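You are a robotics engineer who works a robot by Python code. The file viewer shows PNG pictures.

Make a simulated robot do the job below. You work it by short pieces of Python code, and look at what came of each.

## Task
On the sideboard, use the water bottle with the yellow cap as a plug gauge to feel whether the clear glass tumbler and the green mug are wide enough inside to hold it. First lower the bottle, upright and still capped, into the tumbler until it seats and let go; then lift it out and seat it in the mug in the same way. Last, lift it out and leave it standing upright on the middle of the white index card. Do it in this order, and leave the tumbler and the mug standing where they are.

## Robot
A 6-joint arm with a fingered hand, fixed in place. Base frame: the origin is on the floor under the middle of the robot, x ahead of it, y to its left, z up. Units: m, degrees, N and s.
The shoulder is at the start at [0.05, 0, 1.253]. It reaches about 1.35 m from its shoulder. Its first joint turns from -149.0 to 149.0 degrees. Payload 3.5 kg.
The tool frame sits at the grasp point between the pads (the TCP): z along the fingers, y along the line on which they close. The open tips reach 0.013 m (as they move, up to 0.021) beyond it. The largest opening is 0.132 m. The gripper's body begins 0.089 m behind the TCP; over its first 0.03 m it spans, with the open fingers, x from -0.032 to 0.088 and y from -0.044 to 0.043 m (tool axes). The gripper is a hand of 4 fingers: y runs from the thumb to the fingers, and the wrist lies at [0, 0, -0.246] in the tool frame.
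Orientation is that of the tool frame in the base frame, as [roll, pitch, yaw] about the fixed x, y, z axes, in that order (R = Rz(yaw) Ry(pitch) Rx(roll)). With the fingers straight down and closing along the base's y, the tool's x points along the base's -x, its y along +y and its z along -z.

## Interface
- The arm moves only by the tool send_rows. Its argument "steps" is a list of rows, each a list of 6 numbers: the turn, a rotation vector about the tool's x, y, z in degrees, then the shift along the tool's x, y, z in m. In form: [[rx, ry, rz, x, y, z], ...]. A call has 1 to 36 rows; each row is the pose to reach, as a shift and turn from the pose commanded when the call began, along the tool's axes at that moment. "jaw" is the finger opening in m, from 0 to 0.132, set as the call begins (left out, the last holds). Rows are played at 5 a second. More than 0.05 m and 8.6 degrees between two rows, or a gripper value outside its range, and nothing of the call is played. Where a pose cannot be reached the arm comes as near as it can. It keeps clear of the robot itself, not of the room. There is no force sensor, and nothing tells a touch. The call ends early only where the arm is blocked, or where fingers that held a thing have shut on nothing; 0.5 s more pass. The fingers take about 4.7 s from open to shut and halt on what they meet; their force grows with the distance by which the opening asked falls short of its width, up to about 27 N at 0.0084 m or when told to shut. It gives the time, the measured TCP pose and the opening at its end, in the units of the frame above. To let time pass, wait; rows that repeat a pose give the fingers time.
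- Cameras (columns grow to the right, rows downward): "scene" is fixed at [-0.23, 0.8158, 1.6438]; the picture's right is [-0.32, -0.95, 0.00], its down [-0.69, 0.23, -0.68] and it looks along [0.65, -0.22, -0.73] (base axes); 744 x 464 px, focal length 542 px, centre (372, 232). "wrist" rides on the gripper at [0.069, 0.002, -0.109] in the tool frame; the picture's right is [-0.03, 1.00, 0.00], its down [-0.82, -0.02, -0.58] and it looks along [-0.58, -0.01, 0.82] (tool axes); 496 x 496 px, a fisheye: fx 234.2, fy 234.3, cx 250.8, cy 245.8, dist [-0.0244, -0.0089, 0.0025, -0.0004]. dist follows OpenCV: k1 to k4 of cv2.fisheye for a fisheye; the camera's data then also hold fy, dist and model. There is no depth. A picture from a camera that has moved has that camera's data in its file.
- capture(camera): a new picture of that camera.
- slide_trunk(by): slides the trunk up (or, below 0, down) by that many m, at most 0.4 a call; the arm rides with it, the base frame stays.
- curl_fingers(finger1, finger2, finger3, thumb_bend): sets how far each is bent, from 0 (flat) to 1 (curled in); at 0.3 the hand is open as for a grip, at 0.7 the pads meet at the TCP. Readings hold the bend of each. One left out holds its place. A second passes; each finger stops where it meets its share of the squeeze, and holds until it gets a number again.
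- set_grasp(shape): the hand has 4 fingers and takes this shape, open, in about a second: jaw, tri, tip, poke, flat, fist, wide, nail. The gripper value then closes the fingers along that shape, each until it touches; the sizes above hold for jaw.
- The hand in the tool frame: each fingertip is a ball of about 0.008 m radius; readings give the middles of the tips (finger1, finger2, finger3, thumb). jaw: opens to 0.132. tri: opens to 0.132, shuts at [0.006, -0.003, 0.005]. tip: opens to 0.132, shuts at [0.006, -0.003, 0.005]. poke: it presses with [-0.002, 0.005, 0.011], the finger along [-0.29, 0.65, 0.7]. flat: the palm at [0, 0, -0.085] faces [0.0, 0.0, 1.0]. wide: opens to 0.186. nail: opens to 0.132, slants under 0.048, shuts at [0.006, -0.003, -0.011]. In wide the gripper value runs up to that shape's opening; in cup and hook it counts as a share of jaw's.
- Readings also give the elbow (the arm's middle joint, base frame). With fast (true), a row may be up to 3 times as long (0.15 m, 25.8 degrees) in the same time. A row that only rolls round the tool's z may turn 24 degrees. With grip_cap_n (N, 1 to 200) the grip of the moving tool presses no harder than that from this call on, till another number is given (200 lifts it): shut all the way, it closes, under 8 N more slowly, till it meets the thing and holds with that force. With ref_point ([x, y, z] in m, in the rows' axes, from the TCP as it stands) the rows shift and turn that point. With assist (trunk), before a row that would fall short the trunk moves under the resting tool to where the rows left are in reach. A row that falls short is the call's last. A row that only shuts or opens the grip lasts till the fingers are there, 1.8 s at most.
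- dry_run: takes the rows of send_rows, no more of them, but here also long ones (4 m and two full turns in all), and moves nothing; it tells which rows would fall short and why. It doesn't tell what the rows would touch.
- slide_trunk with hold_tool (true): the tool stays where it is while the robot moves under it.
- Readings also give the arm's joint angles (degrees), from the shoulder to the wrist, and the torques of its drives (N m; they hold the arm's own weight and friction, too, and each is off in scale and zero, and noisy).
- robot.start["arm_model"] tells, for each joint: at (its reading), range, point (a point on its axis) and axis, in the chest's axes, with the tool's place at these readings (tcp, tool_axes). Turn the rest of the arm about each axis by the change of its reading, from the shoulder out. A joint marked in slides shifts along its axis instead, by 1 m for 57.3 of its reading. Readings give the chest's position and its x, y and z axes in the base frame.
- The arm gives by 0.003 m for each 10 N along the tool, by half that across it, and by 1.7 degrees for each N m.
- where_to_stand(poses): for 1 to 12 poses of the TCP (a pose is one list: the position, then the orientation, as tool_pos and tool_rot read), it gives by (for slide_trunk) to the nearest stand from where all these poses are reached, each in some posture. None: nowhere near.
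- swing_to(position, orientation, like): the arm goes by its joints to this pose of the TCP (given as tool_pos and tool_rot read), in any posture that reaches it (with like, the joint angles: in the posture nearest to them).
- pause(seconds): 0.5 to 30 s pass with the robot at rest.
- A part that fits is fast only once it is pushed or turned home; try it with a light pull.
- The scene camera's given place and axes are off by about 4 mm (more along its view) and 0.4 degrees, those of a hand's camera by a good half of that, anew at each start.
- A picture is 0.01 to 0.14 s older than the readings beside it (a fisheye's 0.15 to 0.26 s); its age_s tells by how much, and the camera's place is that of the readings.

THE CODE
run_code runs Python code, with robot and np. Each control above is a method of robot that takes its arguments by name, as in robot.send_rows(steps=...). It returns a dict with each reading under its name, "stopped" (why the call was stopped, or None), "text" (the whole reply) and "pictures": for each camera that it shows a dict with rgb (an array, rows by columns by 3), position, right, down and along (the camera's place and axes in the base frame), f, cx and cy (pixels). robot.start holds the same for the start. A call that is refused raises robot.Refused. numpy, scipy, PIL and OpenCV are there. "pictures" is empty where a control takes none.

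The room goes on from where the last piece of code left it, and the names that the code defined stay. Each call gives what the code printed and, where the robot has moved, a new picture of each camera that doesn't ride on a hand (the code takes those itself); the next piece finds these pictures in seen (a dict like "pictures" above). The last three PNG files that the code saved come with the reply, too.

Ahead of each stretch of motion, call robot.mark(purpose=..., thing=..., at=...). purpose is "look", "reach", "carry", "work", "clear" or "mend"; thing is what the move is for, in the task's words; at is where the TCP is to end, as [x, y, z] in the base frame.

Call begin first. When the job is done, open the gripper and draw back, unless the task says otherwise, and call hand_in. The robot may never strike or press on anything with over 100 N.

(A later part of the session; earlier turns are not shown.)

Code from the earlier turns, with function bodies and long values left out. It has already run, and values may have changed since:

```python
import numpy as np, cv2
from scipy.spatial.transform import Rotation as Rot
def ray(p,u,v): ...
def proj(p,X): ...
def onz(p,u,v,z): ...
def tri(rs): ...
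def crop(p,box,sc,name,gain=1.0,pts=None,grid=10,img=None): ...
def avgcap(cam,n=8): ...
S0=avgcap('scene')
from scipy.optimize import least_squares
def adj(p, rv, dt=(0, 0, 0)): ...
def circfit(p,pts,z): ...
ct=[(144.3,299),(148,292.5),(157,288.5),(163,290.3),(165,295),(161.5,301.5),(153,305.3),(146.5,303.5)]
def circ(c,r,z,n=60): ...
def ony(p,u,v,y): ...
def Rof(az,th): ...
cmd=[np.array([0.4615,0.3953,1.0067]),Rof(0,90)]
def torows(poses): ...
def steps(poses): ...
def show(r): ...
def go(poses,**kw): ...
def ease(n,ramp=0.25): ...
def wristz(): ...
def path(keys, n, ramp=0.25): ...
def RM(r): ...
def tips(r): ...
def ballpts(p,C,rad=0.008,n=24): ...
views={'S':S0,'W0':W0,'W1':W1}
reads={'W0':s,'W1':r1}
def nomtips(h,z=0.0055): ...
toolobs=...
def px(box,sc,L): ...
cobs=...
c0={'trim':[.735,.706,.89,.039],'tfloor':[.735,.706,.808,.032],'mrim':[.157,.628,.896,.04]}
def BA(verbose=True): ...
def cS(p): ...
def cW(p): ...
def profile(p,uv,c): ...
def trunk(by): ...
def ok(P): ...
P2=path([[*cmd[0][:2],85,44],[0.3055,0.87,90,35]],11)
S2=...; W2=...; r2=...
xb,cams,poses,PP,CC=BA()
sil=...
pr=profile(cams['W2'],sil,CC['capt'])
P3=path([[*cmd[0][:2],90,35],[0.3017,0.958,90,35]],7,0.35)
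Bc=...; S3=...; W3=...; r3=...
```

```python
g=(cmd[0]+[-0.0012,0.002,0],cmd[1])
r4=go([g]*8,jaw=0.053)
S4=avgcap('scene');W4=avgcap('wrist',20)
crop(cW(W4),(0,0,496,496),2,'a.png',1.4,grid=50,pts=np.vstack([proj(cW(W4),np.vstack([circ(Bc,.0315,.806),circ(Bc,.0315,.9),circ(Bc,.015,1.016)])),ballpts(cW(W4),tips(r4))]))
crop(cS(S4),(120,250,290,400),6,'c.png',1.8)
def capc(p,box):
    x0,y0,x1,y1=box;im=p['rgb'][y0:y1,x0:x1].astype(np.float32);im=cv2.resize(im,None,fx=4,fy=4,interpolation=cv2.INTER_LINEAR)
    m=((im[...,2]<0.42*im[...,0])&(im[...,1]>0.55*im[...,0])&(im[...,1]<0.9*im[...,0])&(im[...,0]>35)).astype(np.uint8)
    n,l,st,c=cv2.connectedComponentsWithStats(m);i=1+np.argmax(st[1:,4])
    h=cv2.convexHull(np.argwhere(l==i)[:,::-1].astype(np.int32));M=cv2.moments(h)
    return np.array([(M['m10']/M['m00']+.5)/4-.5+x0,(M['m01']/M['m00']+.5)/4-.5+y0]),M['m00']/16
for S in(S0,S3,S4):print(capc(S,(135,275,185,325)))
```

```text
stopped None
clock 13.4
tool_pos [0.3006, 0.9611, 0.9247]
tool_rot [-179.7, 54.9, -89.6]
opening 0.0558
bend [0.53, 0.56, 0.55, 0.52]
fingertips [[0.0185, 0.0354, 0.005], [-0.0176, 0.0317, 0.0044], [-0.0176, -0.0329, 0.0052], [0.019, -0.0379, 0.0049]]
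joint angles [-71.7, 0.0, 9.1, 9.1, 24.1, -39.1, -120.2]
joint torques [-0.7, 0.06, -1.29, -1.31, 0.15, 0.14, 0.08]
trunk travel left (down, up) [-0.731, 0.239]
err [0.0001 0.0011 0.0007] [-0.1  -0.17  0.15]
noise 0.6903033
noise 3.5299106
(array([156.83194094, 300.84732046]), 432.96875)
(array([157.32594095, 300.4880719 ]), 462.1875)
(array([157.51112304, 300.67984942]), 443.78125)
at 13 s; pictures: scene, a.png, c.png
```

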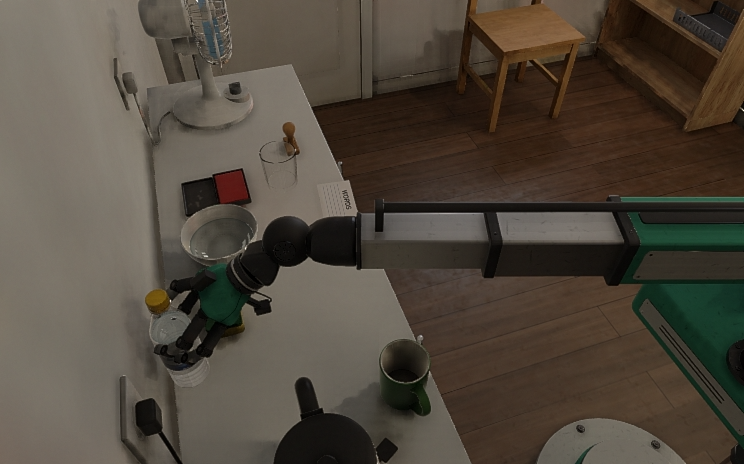

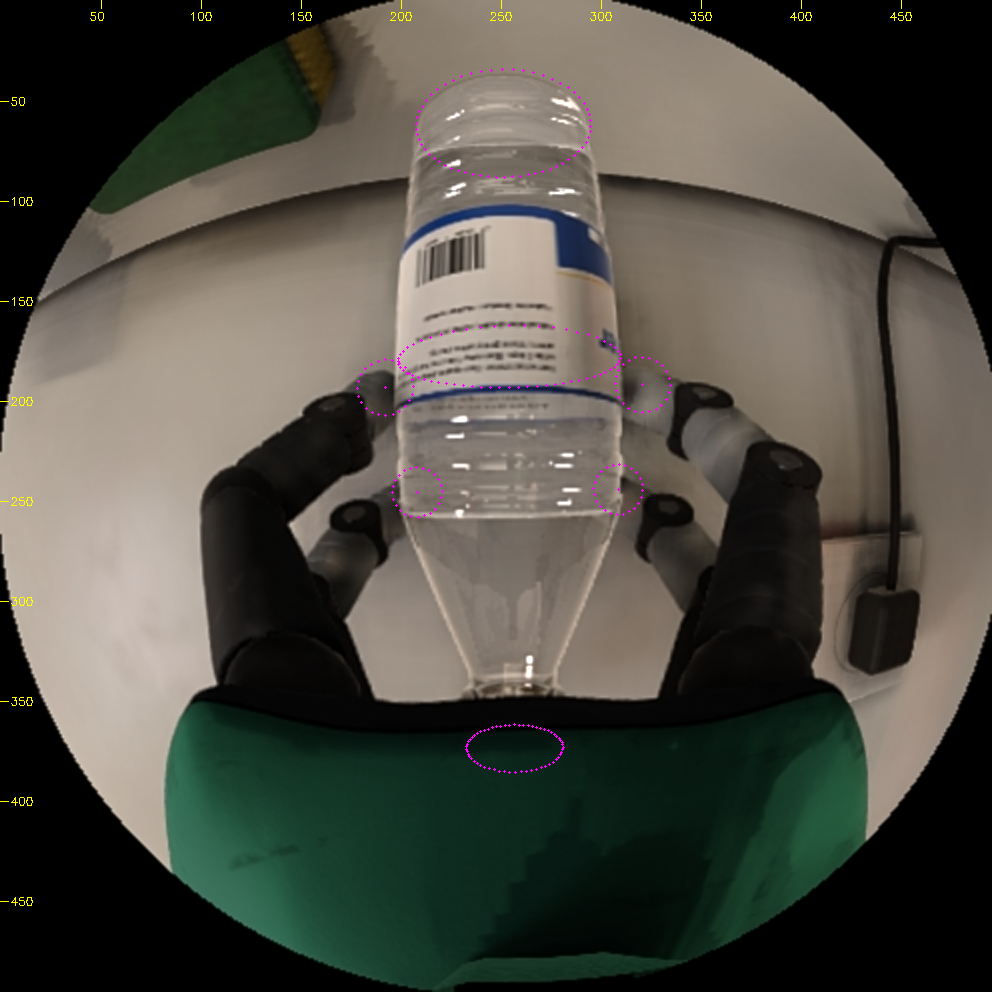

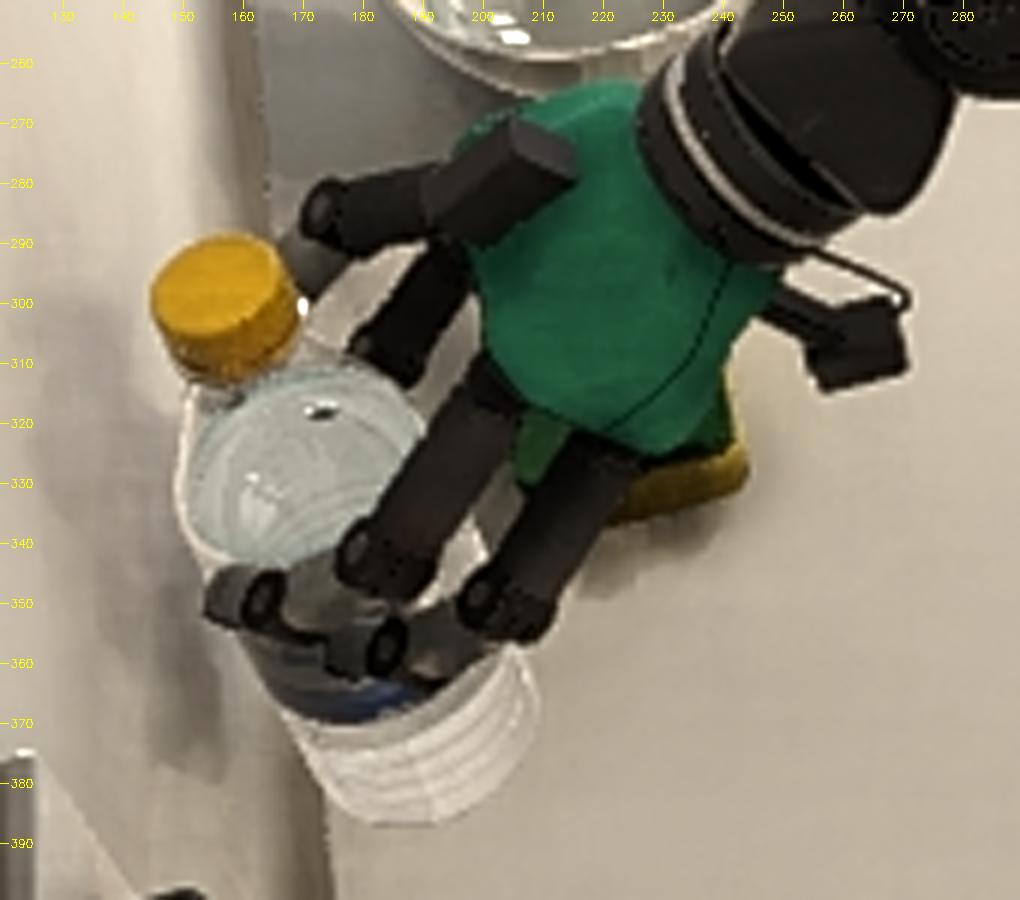

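```python
r4b=go([tuple(cmd)],jaw=0.045)
S4b=avgcap('scene',4);W4b=avgcap('wrist',12)
robot.mark(purpose='carry',thing='water bottle with the yellow cap',at=[0.3005,0.96,1.039])
r5=trunk(0.115)
S5=avgcap('scene');W5=avgcap('wrist',20)
crop(cW(W5),(0,0,496,496),2,'a.png',1.4,grid=50,pts=np.vstack([proj(cW(W4),np.vstack([circ(Bc,.0315,.806),circ(Bc,.0315,.9),circ(Bc,.015,1.016)]))]))
crop(cS(S5),(90,210,290,400),5,'c.png',1.8,pts=proj(cS(S5),np.vstack([circ(Bc,.0315,.806+.115),circ(Bc,.015,1.016+.115)])))
```

```text
stopped None
clock 14.1
tool_pos [0.3005, 0.9608, 0.9246]
tool_rot [-179.7, 54.8, -89.5]
opening 0.0515
bend [0.55, 0.58, 0.58, 0.52]
fingertips [[0.0179, 0.0341, 0.0055], [-0.0169, 0.0289, 0.004], [-0.0181, -0.029, 0.0041], [0.0195, -0.0347, 0.0036]]
joint angles [-71.7, 0.0, 9.1, 9.1, 24.1, -39.2, -120.2]
joint torques [-0.48, 0.08, -0.62, -0.64, 0.14, 0.04, 0.06]
trunk travel left (down, up) [-0.731, 0.239]
err [-0.      0.0008  0.0006] [-0.2  -0.17  0.25]
noise 0.6033202
noise 3.7556605
stopped None
clock 15.9
tool_pos [0.3005, 0.9605, 1.0391]
tool_rot [-179.9, 54.7, -89.7]
opening 0.0515
bend [0.54, 0.58, 0.58, 0.52]
fingertips [[0.0179, 0.0341, 0.0055], [-0.0181, 0.0272, 0.0043], [-0.0181, -0.029, 0.0041], [0.0189, -0.0365, 0.0042]]
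joint angles [-71.7, 0.0, 9.1, 9.1, 24.2, -39.1, -120.1]
joint torques [-0.16, 0.06, -0.46, -0.38, 0.64, 1.66, -0.04]
trunk travel left (down, up) [-0.846, 0.124]
err [-0.      0.0005  0.0001] [-0.3  -0.06  0.22]
noise 0.6906435
noise 3.663508
at 16 s; pictures: scene, a.png, c.png
```

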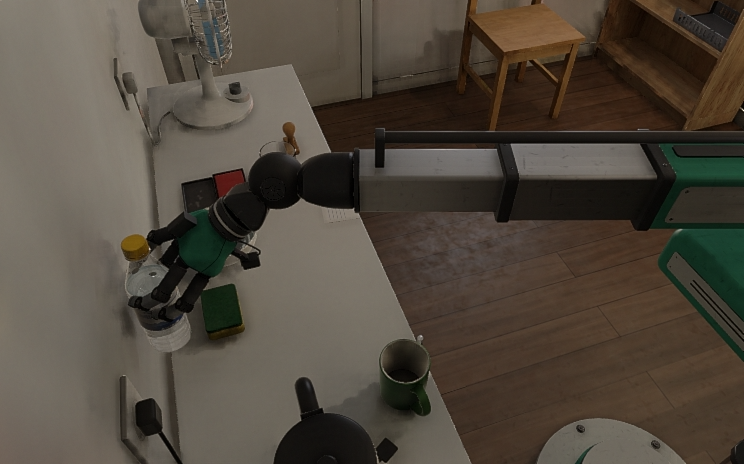

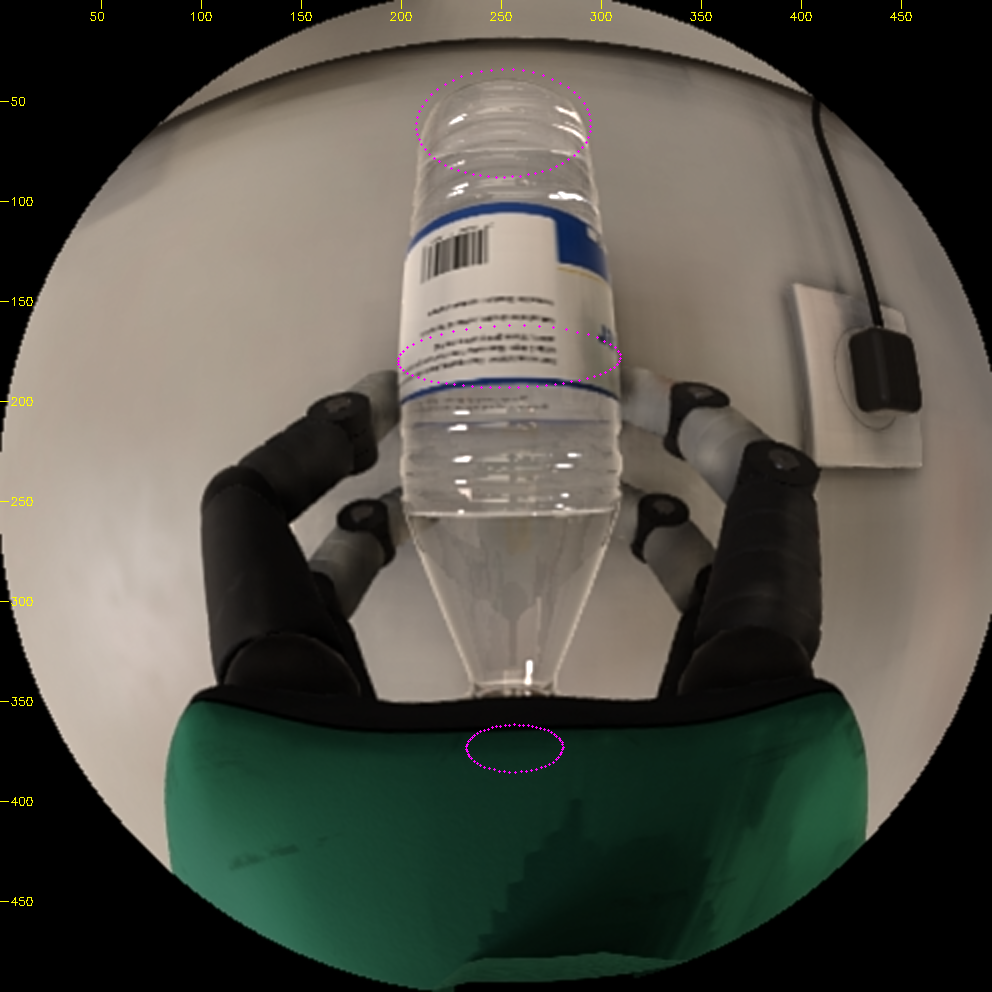

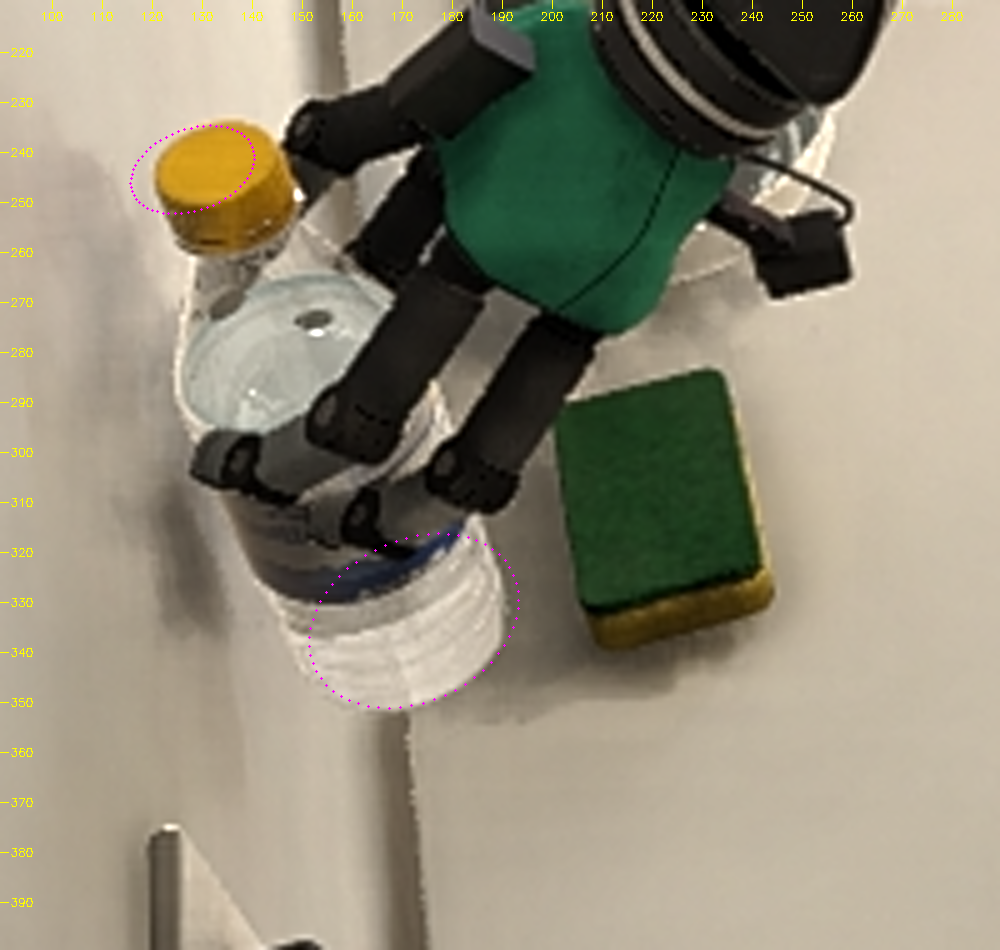

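```python
from scipy.ndimage import map_coordinates, gaussian_filter
RL=0.0318
aa,hh=np.meshgrid(np.radians(np.linspace(-62,62,90)),np.linspace(0.060,0.111,70))
LP=np.c_[RL*np.sin(aa.ravel()),-RL*np.cos(aa.ravel()),hh.ravel()]
def feat(W,sg):
    im=np.log(W['rgb'][...,0].astype(float)+12);return gaussian_filter(im,sg)
def samp(F,uv):return map_coordinates(F,[uv[:,1],uv[:,0]],order=1,mode='nearest')
def hp(v):
    v=v.reshape(aa.shape);return (v-gaussian_filter(v,10)).ravel()
ZT=0.802
ref_t=np.array([.3023,.9585,ZT])
capP=np.vstack([circ([0,0],.0152,.2135,40),circ([0,0],.0155,.194,40)])
def hullc(uv):
    M=cv2.moments(cv2.convexHull(uv.astype(np.float32)));h=uv[cv2.convexHull(uv.astype(np.float32),returnPoints=False)[:,0]]
    x,y=h.T;x1,y1=np.roll(x,-1),np.roll(y,-1);c=x*y1-x1*y;A=c.sum()/2
    return np.array([((x+x1)*c).sum(),((y+y1)*c).sum()])/(6*A)
print('cap model',hullc(proj(cS(S0),capP+[.3033,.957,ZT])))
def track(W,S,r,rel0,usecap=True,refW=None,v=True):
    Wc=cW(W);tp=np.array(r['tool_pos']);Rt=RM(r)
    t0=tp+Rt.apply(rel0[0]);R0=Rt*rel0[1];piv=np.array([0,0,.09])
    if usecap:
        Sc_=cS(S);c=hullc(proj(Sc_,t0+R0.apply(capP))).astype(int);cc=capc(S,(c[0]-28,max(0,c[1]-28),c[0]+28,c[1]+28))[0]
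    def pose(x):
        R=Rot.from_rotvec(x[:3]*.01)*R0;return t0+R0.apply(piv)+x[3:]*.001-R.apply(piv),R
    x=np.zeros(6)
    for sg in(4,2,1):
        F=feat(W,sg);ref=hp(samp(feat(W3,sg),proj(cW(W3),LP+ref_t)))
        def f(x):
            t,R=pose(x);a=hp(samp(F,proj(Wc,t+R.apply(LP))));e=(a/a.std()-ref/ref.std())*.5
            if usecap:e=np.r_[e,(hullc(proj(Sc_,t+R.apply(capP)))-cc)/.6]
            return e
        def jac(x):return np.stack([(f(x+d)-f(x-d))/.1 for d in np.eye(6)*.05],1)
        so=least_squares(f,x,jac=jac);x=so.x
    t,R=pose(x);ax=R.apply([0,0,1])
    if v:print('base',t.round(4),'base-tcp',(t-tp).round(4),'lean xy deg',np.degrees(ax[:2]).round(2),'yaw',R.as_euler('xyz',degrees=True)[2].round(1),'cost',round(so.cost,1),'capres',(so.fun[-2:]*.6).round(1) if usecap else '')
    return t,R,(Rt.inv().apply(t-tp),Rt.inv()*R)
rel=(RM(r3).inv().apply(ref_t-r3['tool_pos']),RM(r3).inv())
track(W2,S2,r2,(RM(r2).inv().apply(ref_t-r2['tool_pos']),RM(r2).inv()))
for W,S,r in[(W3,S3,r3),(W4,S4,r4),(W4b,S4b,r4b),(W5,S5,r5)]:
    track(W,S,r,rel,False);bt,bR,rel5=track(W,S,r,rel)
def bpts(t,R):return t+R.apply(np.vstack([circ([0,0],.031,.004),circ([0,0],.015,.214,30)]))
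crop(cS(S5),(90,210,290,400),5,'c.png',1.8,pts=proj(cS(S5),bpts(bt,bR)))
crop(cW(W5),(160,10,350,220),5,'a.png',1.4,pts=proj(cW(W5),bpts(bt,bR)))
```

```text
cap model [156.59678444 301.37183816]
base [0.3009 0.9537 0.802 ] base-tcp [-0.0053  0.0839 -0.13  ] lean xy deg [0.58 0.57] yaw 1.7 cost 64.6 capres [0.6 0.5]
base [0.3023 0.9585 0.802 ] base-tcp [-0.0009  0.0017 -0.1223] lean xy deg [0. 0.] yaw 0.0 cost 0.0 capres 
base [0.3023 0.9591 0.8027] base-tcp [-0.0009  0.0023 -0.1216] lean xy deg [ 0.05 -0.85] yaw -0.0 cost 2.6 capres [-0.2  0.9]
base [0.3037 0.9567 0.8025] base-tcp [ 0.0031 -0.0044 -0.1222] lean xy deg [-0.04  0.35] yaw -0.3 cost 30.1 capres 
base [0.3038 0.9572 0.803 ] base-tcp [ 0.0032 -0.0039 -0.1217] lean xy deg [-0.07 -0.31] yaw -0.4 cost 31.3 capres [-0.5 -0. ]
base [0.3038 0.9565 0.8011] base-tcp [ 0.0033 -0.0043 -0.1235] lean xy deg [-0.31  1.31] yaw 0.1 cost 95.7 capres 
base [0.3038 0.958  0.8027] base-tcp [ 0.0033 -0.0028 -0.1219] lean xy deg [-0.25 -0.67] yaw 0.1 cost 112.3 capres [-1.9  0.9]
base [0.3023 0.9595 0.9142] base-tcp [ 0.0018 -0.001  -0.1249] lean xy deg [-0.08 -0.29] yaw -0.4 cost 97.7 capres 
base [0.3019 0.9607 0.916 ] base-tcp [ 0.0014  0.0002 -0.1231] lean xy deg [ 0.22 -2.28] yaw -0.2 cost 113.9 capres [-0.7  2.1]
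at 16 s; pictures: c.png, a.png
```

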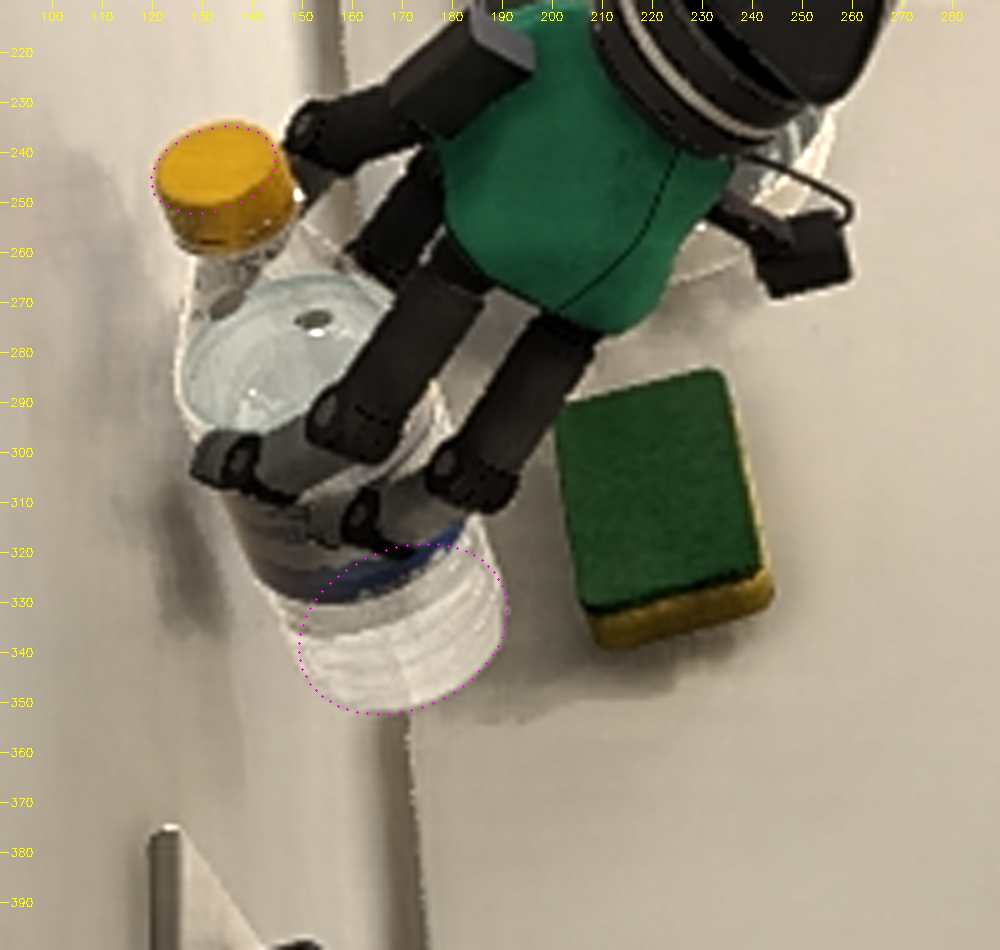

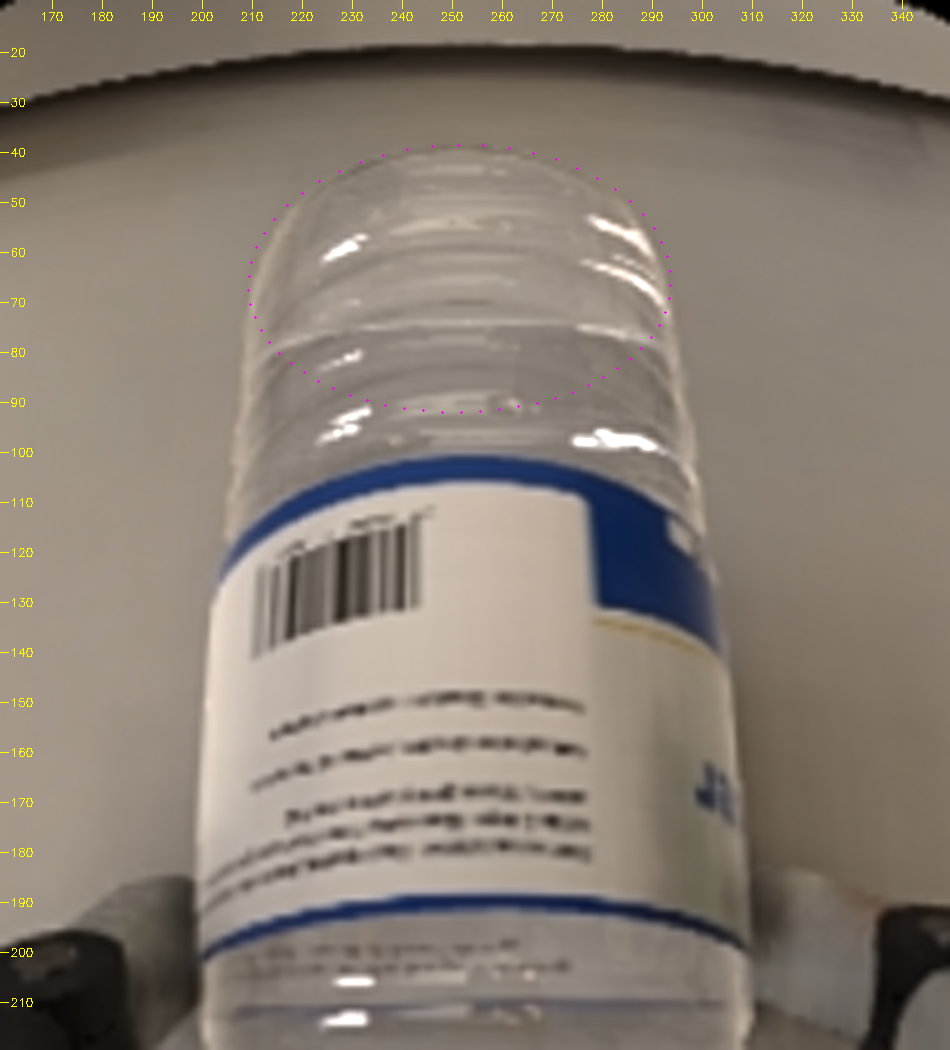

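```python
R_=Rof(90,37.2);dev=RM(r5)*cmd[1].inv()
off=(dev*R_).apply(rel5[0]);print(off)
Tc=np.array([0.731,0.707])
e=Tc-off[:2]
P6=path([[*cmd[0][:2],90,35],[0.37,0.87,90,35.8],[0.55,0.75,90,36.8],[*e,90,37.2]],20,0.3)
if ok(P6):
    robot.mark(purpose='carry',thing='water bottle into the clear glass tumbler',at=[float(e[0]),float(e[1]),0.934])
    r6=go(P6)
    S6=avgcap('scene');W6=avgcap('wrist',24)
    bt,bR,rel6=track(W6,S6,r6,rel5)
    tp=circ(CC['trim'],CC['trim'][3],CC['trim'][2])
    crop(cS(S6),(235,45,335,205),6,'c.png',1.7,pts=proj(cS(S6),np.vstack([bpts(bt,bR)[::2]])))
    crop(cW(W6),(170,0,340,120),7,'a.png',1.4,pts=proj(cW(W6),np.vstack([bpts(bt,bR),tp])))
    crop(cW(W6),(0,0,496,496),2,'b.png',1.4,grid=50)
```

```text
[ 0.00143304 -0.00451136 -0.12298057]
(np.float64(0.03795139177364394), np.float64(0.21195906326241165)) every row is in reach
stopped None
clock 20.3
tool_pos [0.7297, 0.7103, 1.0316]
tool_rot [179.7, 52.8, -90.2]
opening 0.0515
bend [0.54, 0.58, 0.57, 0.52]
fingertips [[0.0179, 0.0341, 0.0055], [-0.0182, 0.0293, 0.0041], [-0.0181, -0.029, 0.0041], [0.0189, -0.0365, 0.0042]]
joint angles [-37.1, 0.0, 10.7, 10.7, 46.7, -61.4, -155.4]
joint torques [-0.17, 0.06, 0.36, 0.39, 1.48, 0.82, -0.05]
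trunk travel left (down, up) [-0.846, 0.124]
err [ 0.0001 -0.0012  0.0002] [0.   0.18 0.04]
noise 0.6905862
noise 3.2785199
base [0.7306 0.7078 0.9085] base-tcp [ 0.0009 -0.0025 -0.1231] lean xy deg [ 0.41 -0.13] yaw -0.2 cost 115.9 capres [-1.2  1. ]
at 20 s; pictures: scene, c.png, a.png, b.png
```

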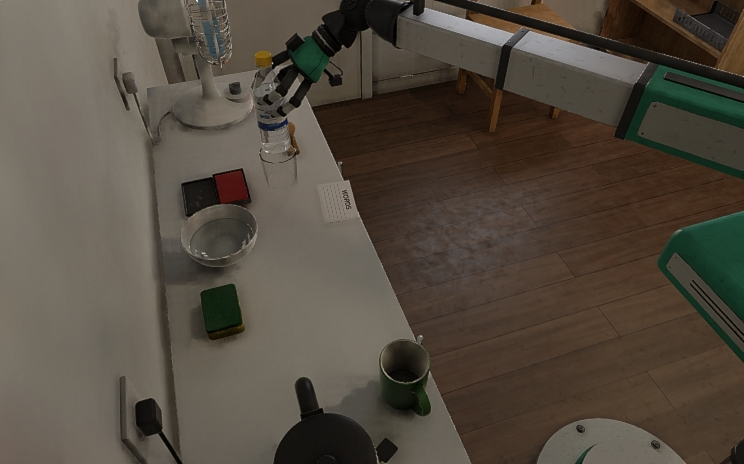

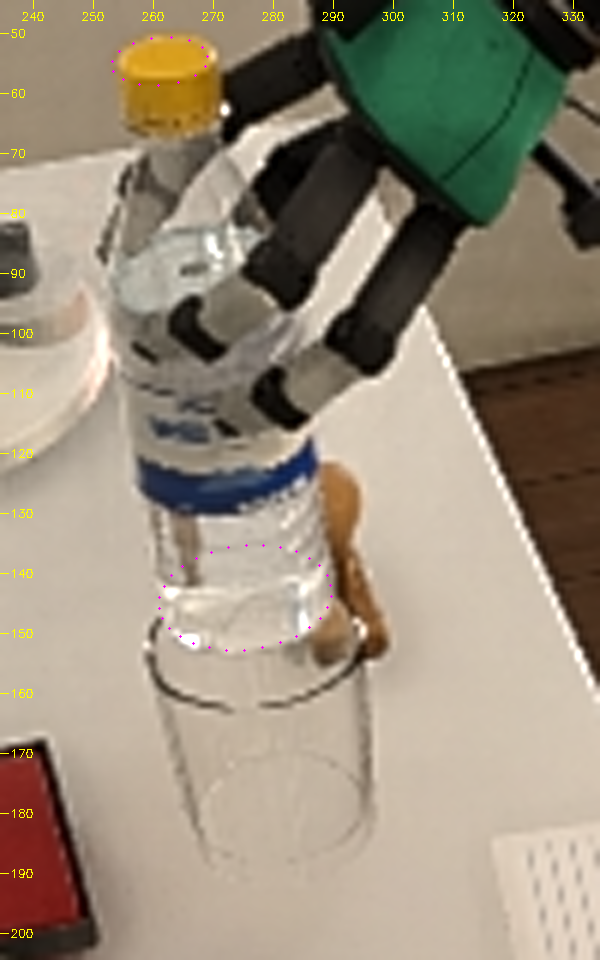

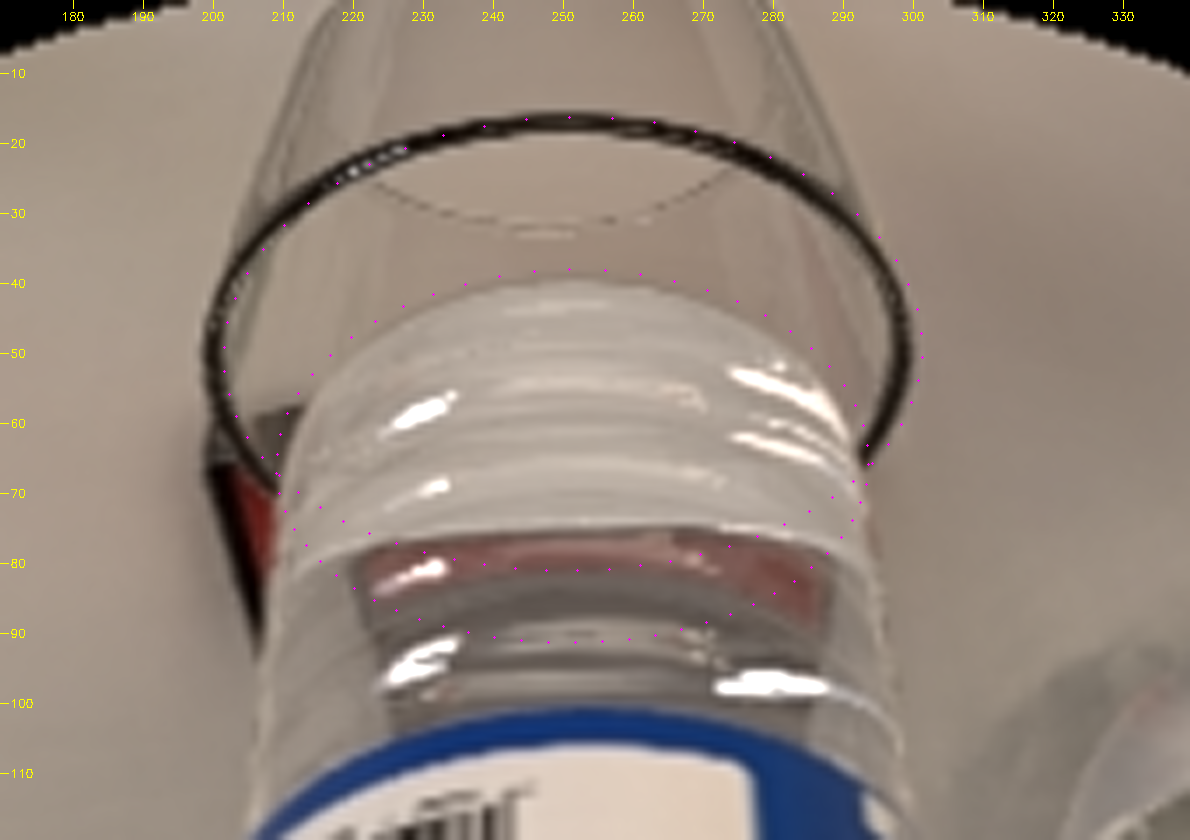

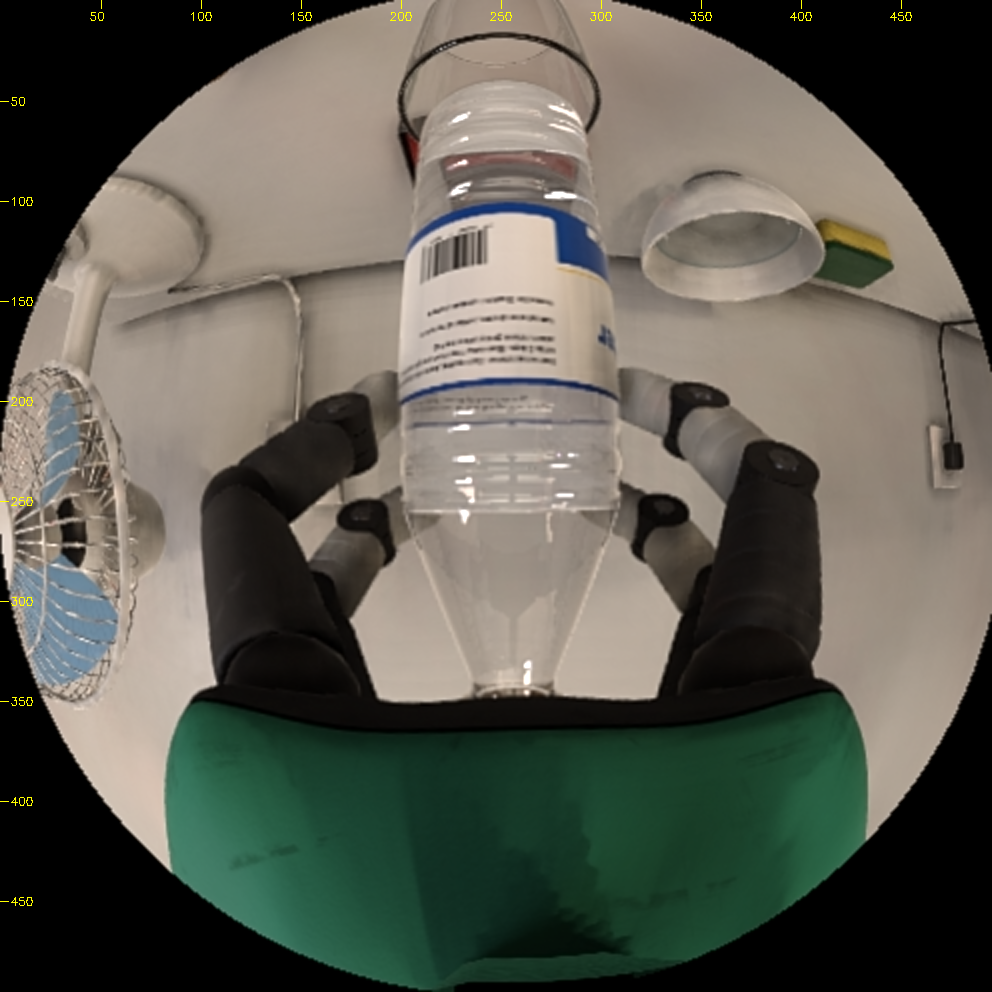

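```python
views['W6']=W6;reads['W6']=r6
cobs['trim']['W6']=px((170,0),7,[(262,475),(228,425),(212,355),(228,285),(280,222),(350,172),(450,135),(560,121),(670,129),(770,162),(850,218),(892,285),(903,350),(890,410),(868,455)])
cobs['tfloor']['W6']=px((170,0),7,[(378,187),(415,207),(470,222),(590,222),(670,207),(730,172)])
xb,cams,poses,PP,CC=BA()
Wc=cW(W6)
print('rim',circfit(Wc,cobs['trim']['W6'],CC['trim'][2]),'floor',circfit(Wc,cobs['tfloor']['W6'],CC['tfloor'][2]))
bo=px((170,0),7,[(300,415),(345,357),(410,315),(490,288),(570,280),(650,287),(730,315),(800,370),(840,425)])
for z in(.910,.912,.914):print('base',z,circfit(Wc,bo,z))
bt,bR,rel6=track(W6,S6,r6,rel5)
print(profile(cS(S6),px((235,45),6,[(120,90),(220,90),(136,462),(316,440),(156,570),(331,570),(147,650),(365,635),(193,830),(376,815)]),CC['trim']))
print(profile(Wc,[(209,72),(293.3,72),(205.5,110),(299.5,110),(200,190),(310,190),(200.5,232),(310.5,232),(235,338),(278,338)],circfit(Wc,cobs['trim']['W6'],CC['trim'][2])))
```

```text
scene [-0.2456 -0.0164 -0.1248  0.006  -0.0028  0.0003] wrist [ 0.1309  0.0199  0.0122 -0.0044  0.0053 -0.004 ]
{'prior': 1.0, 'poseW0': 0.6, 'poseW1': 0.4, 'poseW2': 0.5, 'poseW6': 0.3, 'tipsSW0': 0.4, 'tipsSW1': 0.5, 'tipsW1W1': 0.6, 'tipsSW2': 0.6, 'cardFBS': 0.7, 'cardFBW1': 0.8, 'cardNBS': 0.4, 'cardNBW1': 0.3, 'inkbS': 0.2, 'inkbW0': 0.5, 'inkbW1': 0.1, 'rNFS': 0.4, 'rNFW0': 0.4, 'rNFW1': 0.8, 'rNBS': 0.9, 'rNBW0': 1.5, 'rNBW1': 0.1, 'rFBS': 0.4, 'rFBW0': 0.7, 'rFBW1': 0.1, 'lidS': 0.7, 'lidW0': 0.1, 'lidW1': 0.7, 'capS': 0.4, 'capW1': 0.7, 'sock1S': 0.3, 'sock1W0': 0.5, 'trimS': 0.6, 'trimW1': 0.8, 'trimW6': 0.7, 'tfloorS': 0.7, 'tfloorW1': 1.2, 'tfloorW6': 0.9, 'mrimS': 0.4, 'mrimW1': 0.4, 'captS': 0.7, 'captW2': 1.0, 'captW1': 0.6, 'coax': 0.3, 'flat': 0.2}
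cardFB [0.6993 0.6341 0.8017]
cardNB [0.5734 0.6489 0.8017]
inkb [0.6881 0.787  0.8014]
rNF [0.6931 0.7925 0.8108]
rNB [0.692  0.854  0.8125]
rFB [0.7917 0.8545 0.8121]
lid [0.7954 0.9302 0.8063]
cap [0.305  0.9575 1.0144]
sock1 [0.8922 0.9931 0.9586]
trim [0.7313 0.7075 0.892  0.0389]
tfloor [0.7312 0.7076 0.811  0.0325]
mrim [0.1571 0.6257 0.8962 0.0397]
capt [0.3035 0.9567 1.016  0.0149]
rim [0.7314 0.7079 0.0389 0.0003] floor [0.7318 0.7054 0.0351 0.0003]
base 0.91 [0.7312 0.7092 0.0294 0.0002]
base 0.912 [0.7313 0.7073 0.0289 0.0002]
base 0.914 [0.7313 0.7054 0.0285 0.0002]
base [0.7306 0.7078 0.9084] base-tcp [ 0.0009 -0.0025 -0.1232] lean xy deg [ 0.42 -0.1 ] yaw -0.2 cost 115.7 capres [-1.   1.2]
[(1.1149, -0.014), (1.1112, 0.017), (0.9761, -0.0302), (0.9759, 0.0322), (0.9296, -0.0303), (0.9195, 0.0313), (0.8952, -0.0387), (0.8887, 0.0404), (0.8063, -0.0344), (0.8007, 0.0357)]
[(0.921, 0.0297), (0.924, -0.0305), (0.9576, 0.0297), (0.96, -0.0305), (1.012, 0.0306), (1.0137, -0.0314), (1.0353, 0.0302), (1.0368, -0.0304), (1.0959, 0.0131), (1.0966, -0.0117)]
at 20 s; pictures: none, as the robot has not moved
```

```python
r7=trunk(-0.090)
S7=avgcap('scene');W7=avgcap('wrist',24)
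bt,bR,rel7=track(W7,S7,r7,rel6)
tp=np.vstack([circ(CC['trim'],CC['trim'][3],CC['trim'][2]),circ(CC['tfloor'],CC['tfloor'][3],CC['tfloor'][2])])
crop(cS(S7),(235,75,335,205),7,'c.png',1.7)
crop(cW(W7),(160,0,350,210),5,'a.png',1.4,pts=proj(cW(W7),tp))
```

```text
stopped None
clock 21.9
tool_pos [0.7311, 0.7117, 0.9421]
tool_rot [179.9, 52.7, -90.0]
opening 0.0515
bend [0.54, 0.58, 0.58, 0.52]
fingertips [[0.0179, 0.0341, 0.0055], [-0.0182, 0.0293, 0.0041], [-0.0181, -0.029, 0.0041], [0.0189, -0.0365, 0.0042]]
joint angles [-37.1, 0.0, 10.7, 10.7, 46.4, -61.3, -155.4]
joint torques [-0.09, 0.05, 0.02, 0.15, 1.32, 0.68, 0.02]
trunk travel left (down, up) [-0.756, 0.214]
err [0.0015 0.0002 0.0007] [-0.1   0.06  0.08]
noise 0.6903294
noise 4.4431367
base [0.7296 0.7065 0.8185] base-tcp [-0.0015 -0.0052 -0.1236] lean xy deg [1.31 0.56] yaw 3.8 cost 357.2 capres [-2.   0.3]
at 22 s; pictures: scene, c.png, a.png
```

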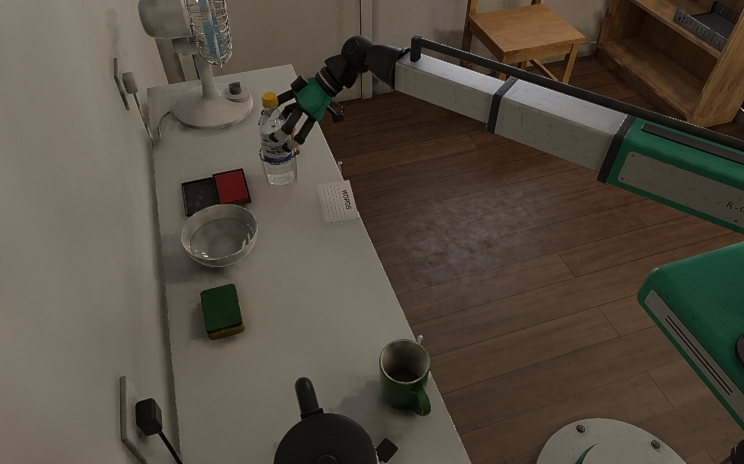

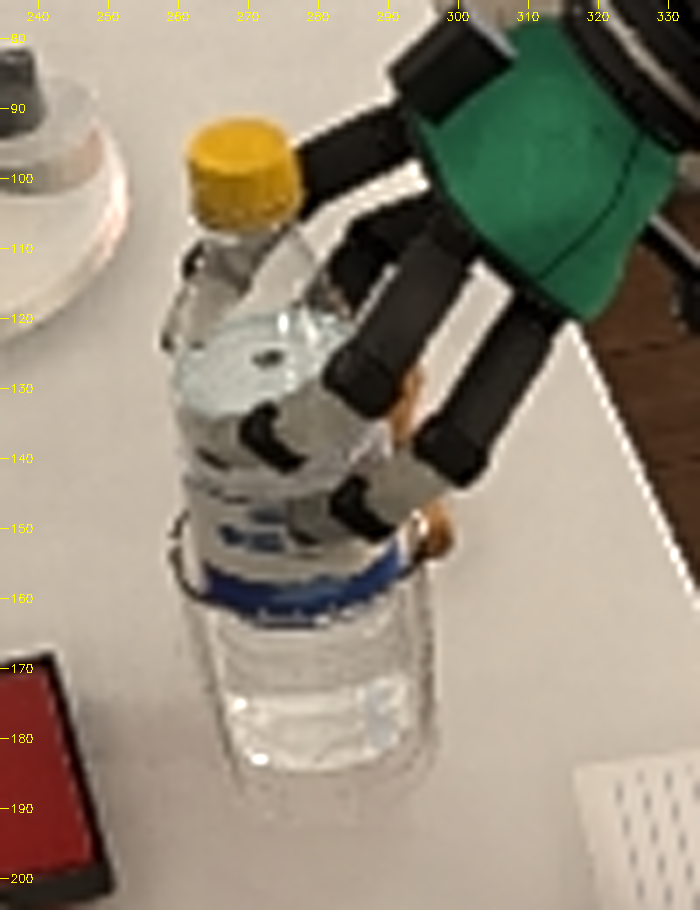

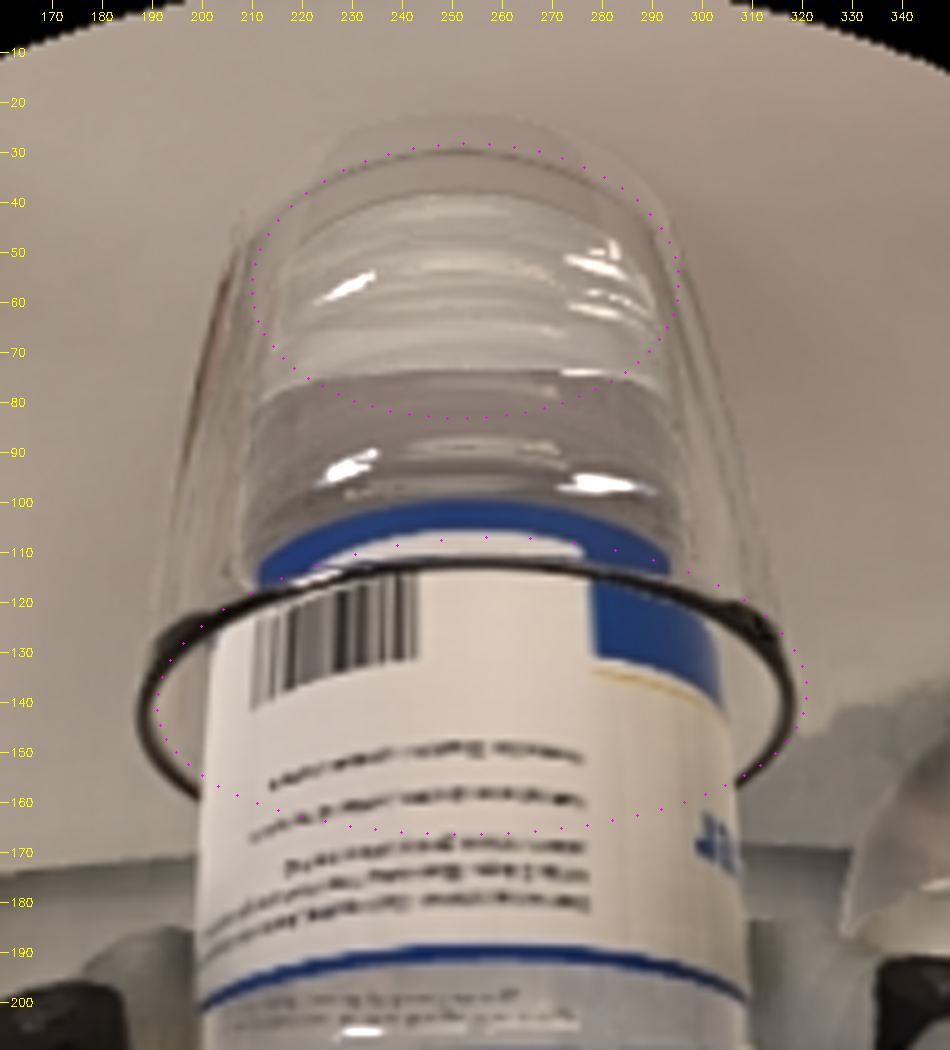

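```python
r8=trunk(-0.007)
S8=avgcap('scene');W8=avgcap('wrist',24)
crop(cS(S8),(235,75,335,205),7,'c.png',1.7)
crop(cW(W8),(160,0,350,210),5,'a.png',1.4)
```

```text
stopped None
clock 22.7
tool_pos [0.7295, 0.7108, 0.9354]
tool_rot [-180.0, 52.7, -90.0]
opening 0.0515
bend [0.55, 0.58, 0.57, 0.52]
fingertips [[0.0179, 0.0341, 0.0055], [-0.0182, 0.0293, 0.0041], [-0.0181, -0.029, 0.0041], [0.0189, -0.0365, 0.0042]]
joint angles [-37.1, 0.0, 10.7, 10.7, 46.4, -61.2, -155.4]
joint torques [0.85, 0.07, -0.88, -0.93, 0.18, -0.06, 0.02]
trunk travel left (down, up) [-0.749, 0.221]
err [-0.0001 -0.0007  0.001 ] [-0.1 -0.   0. ]
noise 0.6905033
noise 2.6813428
at 23 s; pictures: scene, c.png, a.png
```

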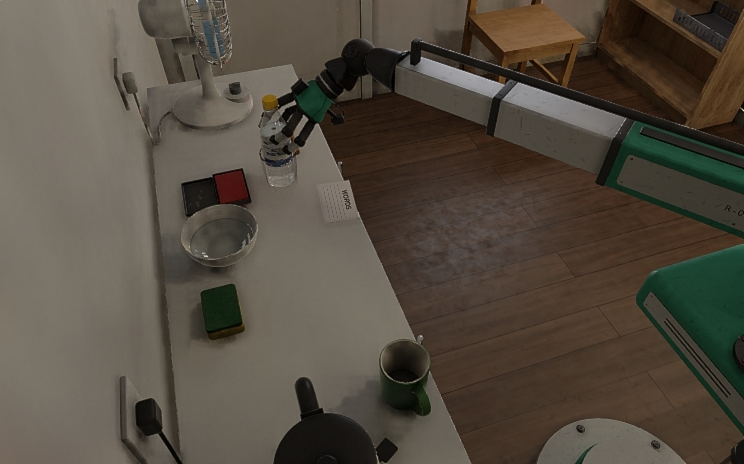

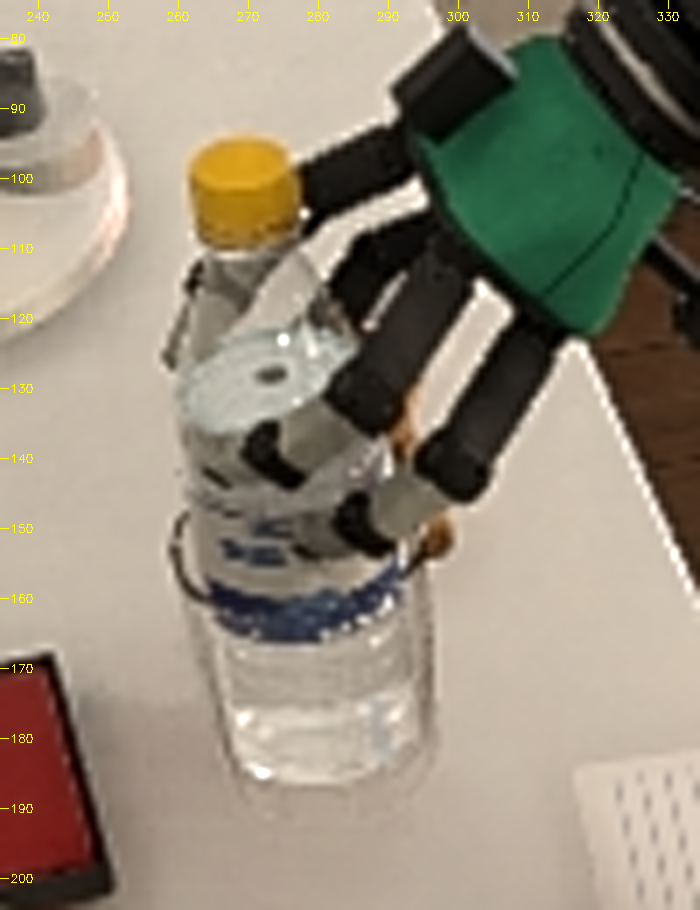

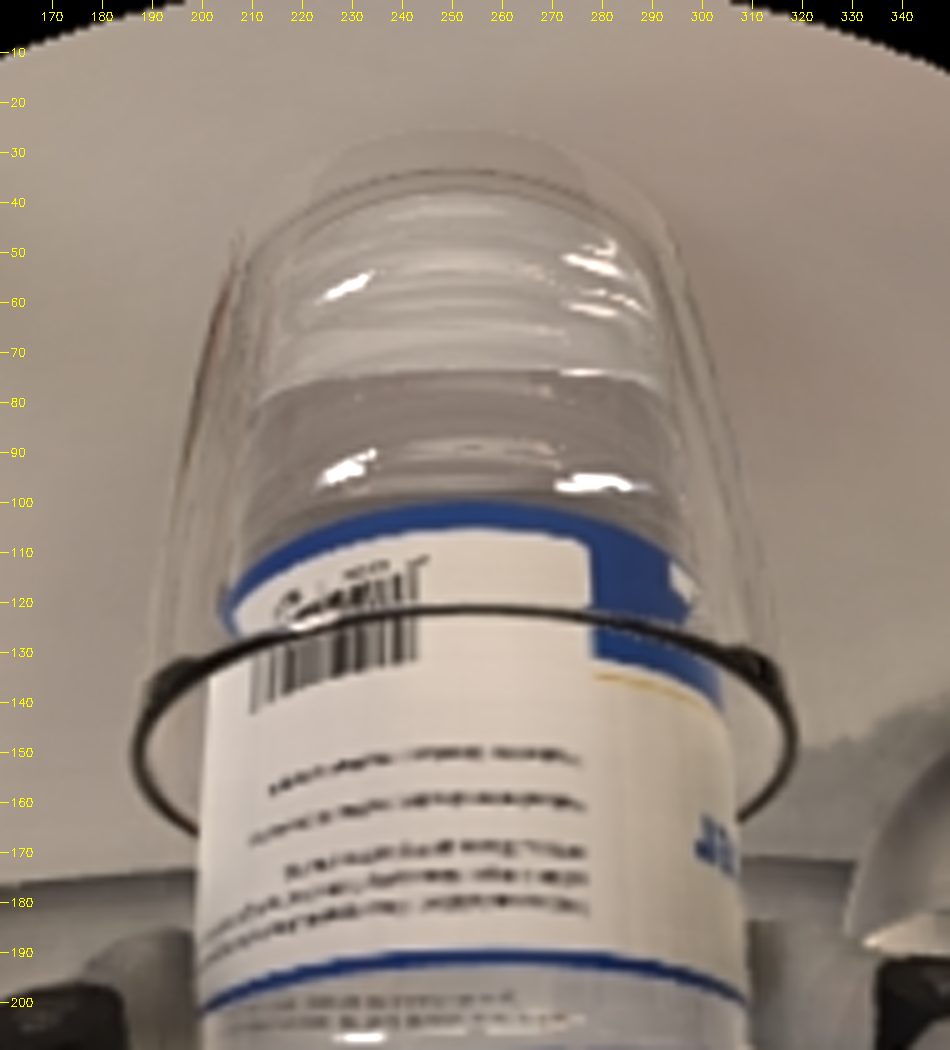

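```python
robot.mark(purpose='clear',thing='water bottle seated in the clear glass tumbler',at=[float(v) for v in cmd[0]+[0.001,-0.005,0]])
g0=tuple(cmd)
P=[g0]*5+[(g0[0]+np.array([0.001,-0.005,0])*k,g0[1]) for k in(.25,.5,.75,1,1)]
r9=go(P,jaw=0.105)
r9=robot.pause(seconds=1.5);show(r9)
S9=avgcap('scene');W9=avgcap('wrist',24)
crop(cS(S9),(235,75,335,205),7,'c.png',1.7)
crop(cW(W9),(0,0,496,496),2,'a.png',1.4,grid=50)
print(capc(S9,(250,80,290,120)),hullc(proj(cS(S9),capP+[.7313,.7075,.812])))
```

```text
stopped None
clock 26.1
tool_pos [0.7312, 0.7065, 0.9353]
tool_rot [179.8, 52.7, -90.1]
opening 0.1019
bend [0.39, 0.38, 0.38, 0.4]
fingertips [[0.0184, 0.0598, 0.0054], [-0.018, 0.06, 0.0054], [-0.018, -0.0608, 0.0048], [0.0187, -0.0612, 0.0047]]
joint angles [-36.9, 0.0, 10.6, 10.6, 46.4, -61.6, -155.5]
joint torques [0.25, 0.05, 0.1, 0.1, 0.72, 0.36, -0.02]
trunk travel left (down, up) [-0.749, 0.221]
err [ 0.0006 -0.      0.0009] [-0.1   0.12  0.06]
stopped None
clock 27.6
tool_pos [0.7313, 0.7065, 0.9353]
tool_rot [179.8, 52.7, -90.1]
opening 0.1019
bend [0.39, 0.38, 0.38, 0.4]
fingertips [[0.0184, 0.0598, 0.0054], [-0.018, 0.06, 0.0054], [-0.018, -0.0608, 0.0048], [0.0187, -0.0612, 0.0047]]
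joint angles [-36.9, 0.0, 10.6, 10.6, 46.4, -61.5, -155.5]
joint torques [0.0, 0.07, -0.34, -0.23, 0.7, 0.37, -0.01]
trunk travel left (down, up) [-0.749, 0.221]
err [ 0.0007 -0.      0.0009] [-0.1   0.12  0.06]
noise 0.6902204
noise 2.4328344
(array([269.89185535, 102.26977987]), 207.03125) [269.15702326 103.31540976]
at 28 s; pictures: scene, c.png, a.png
```

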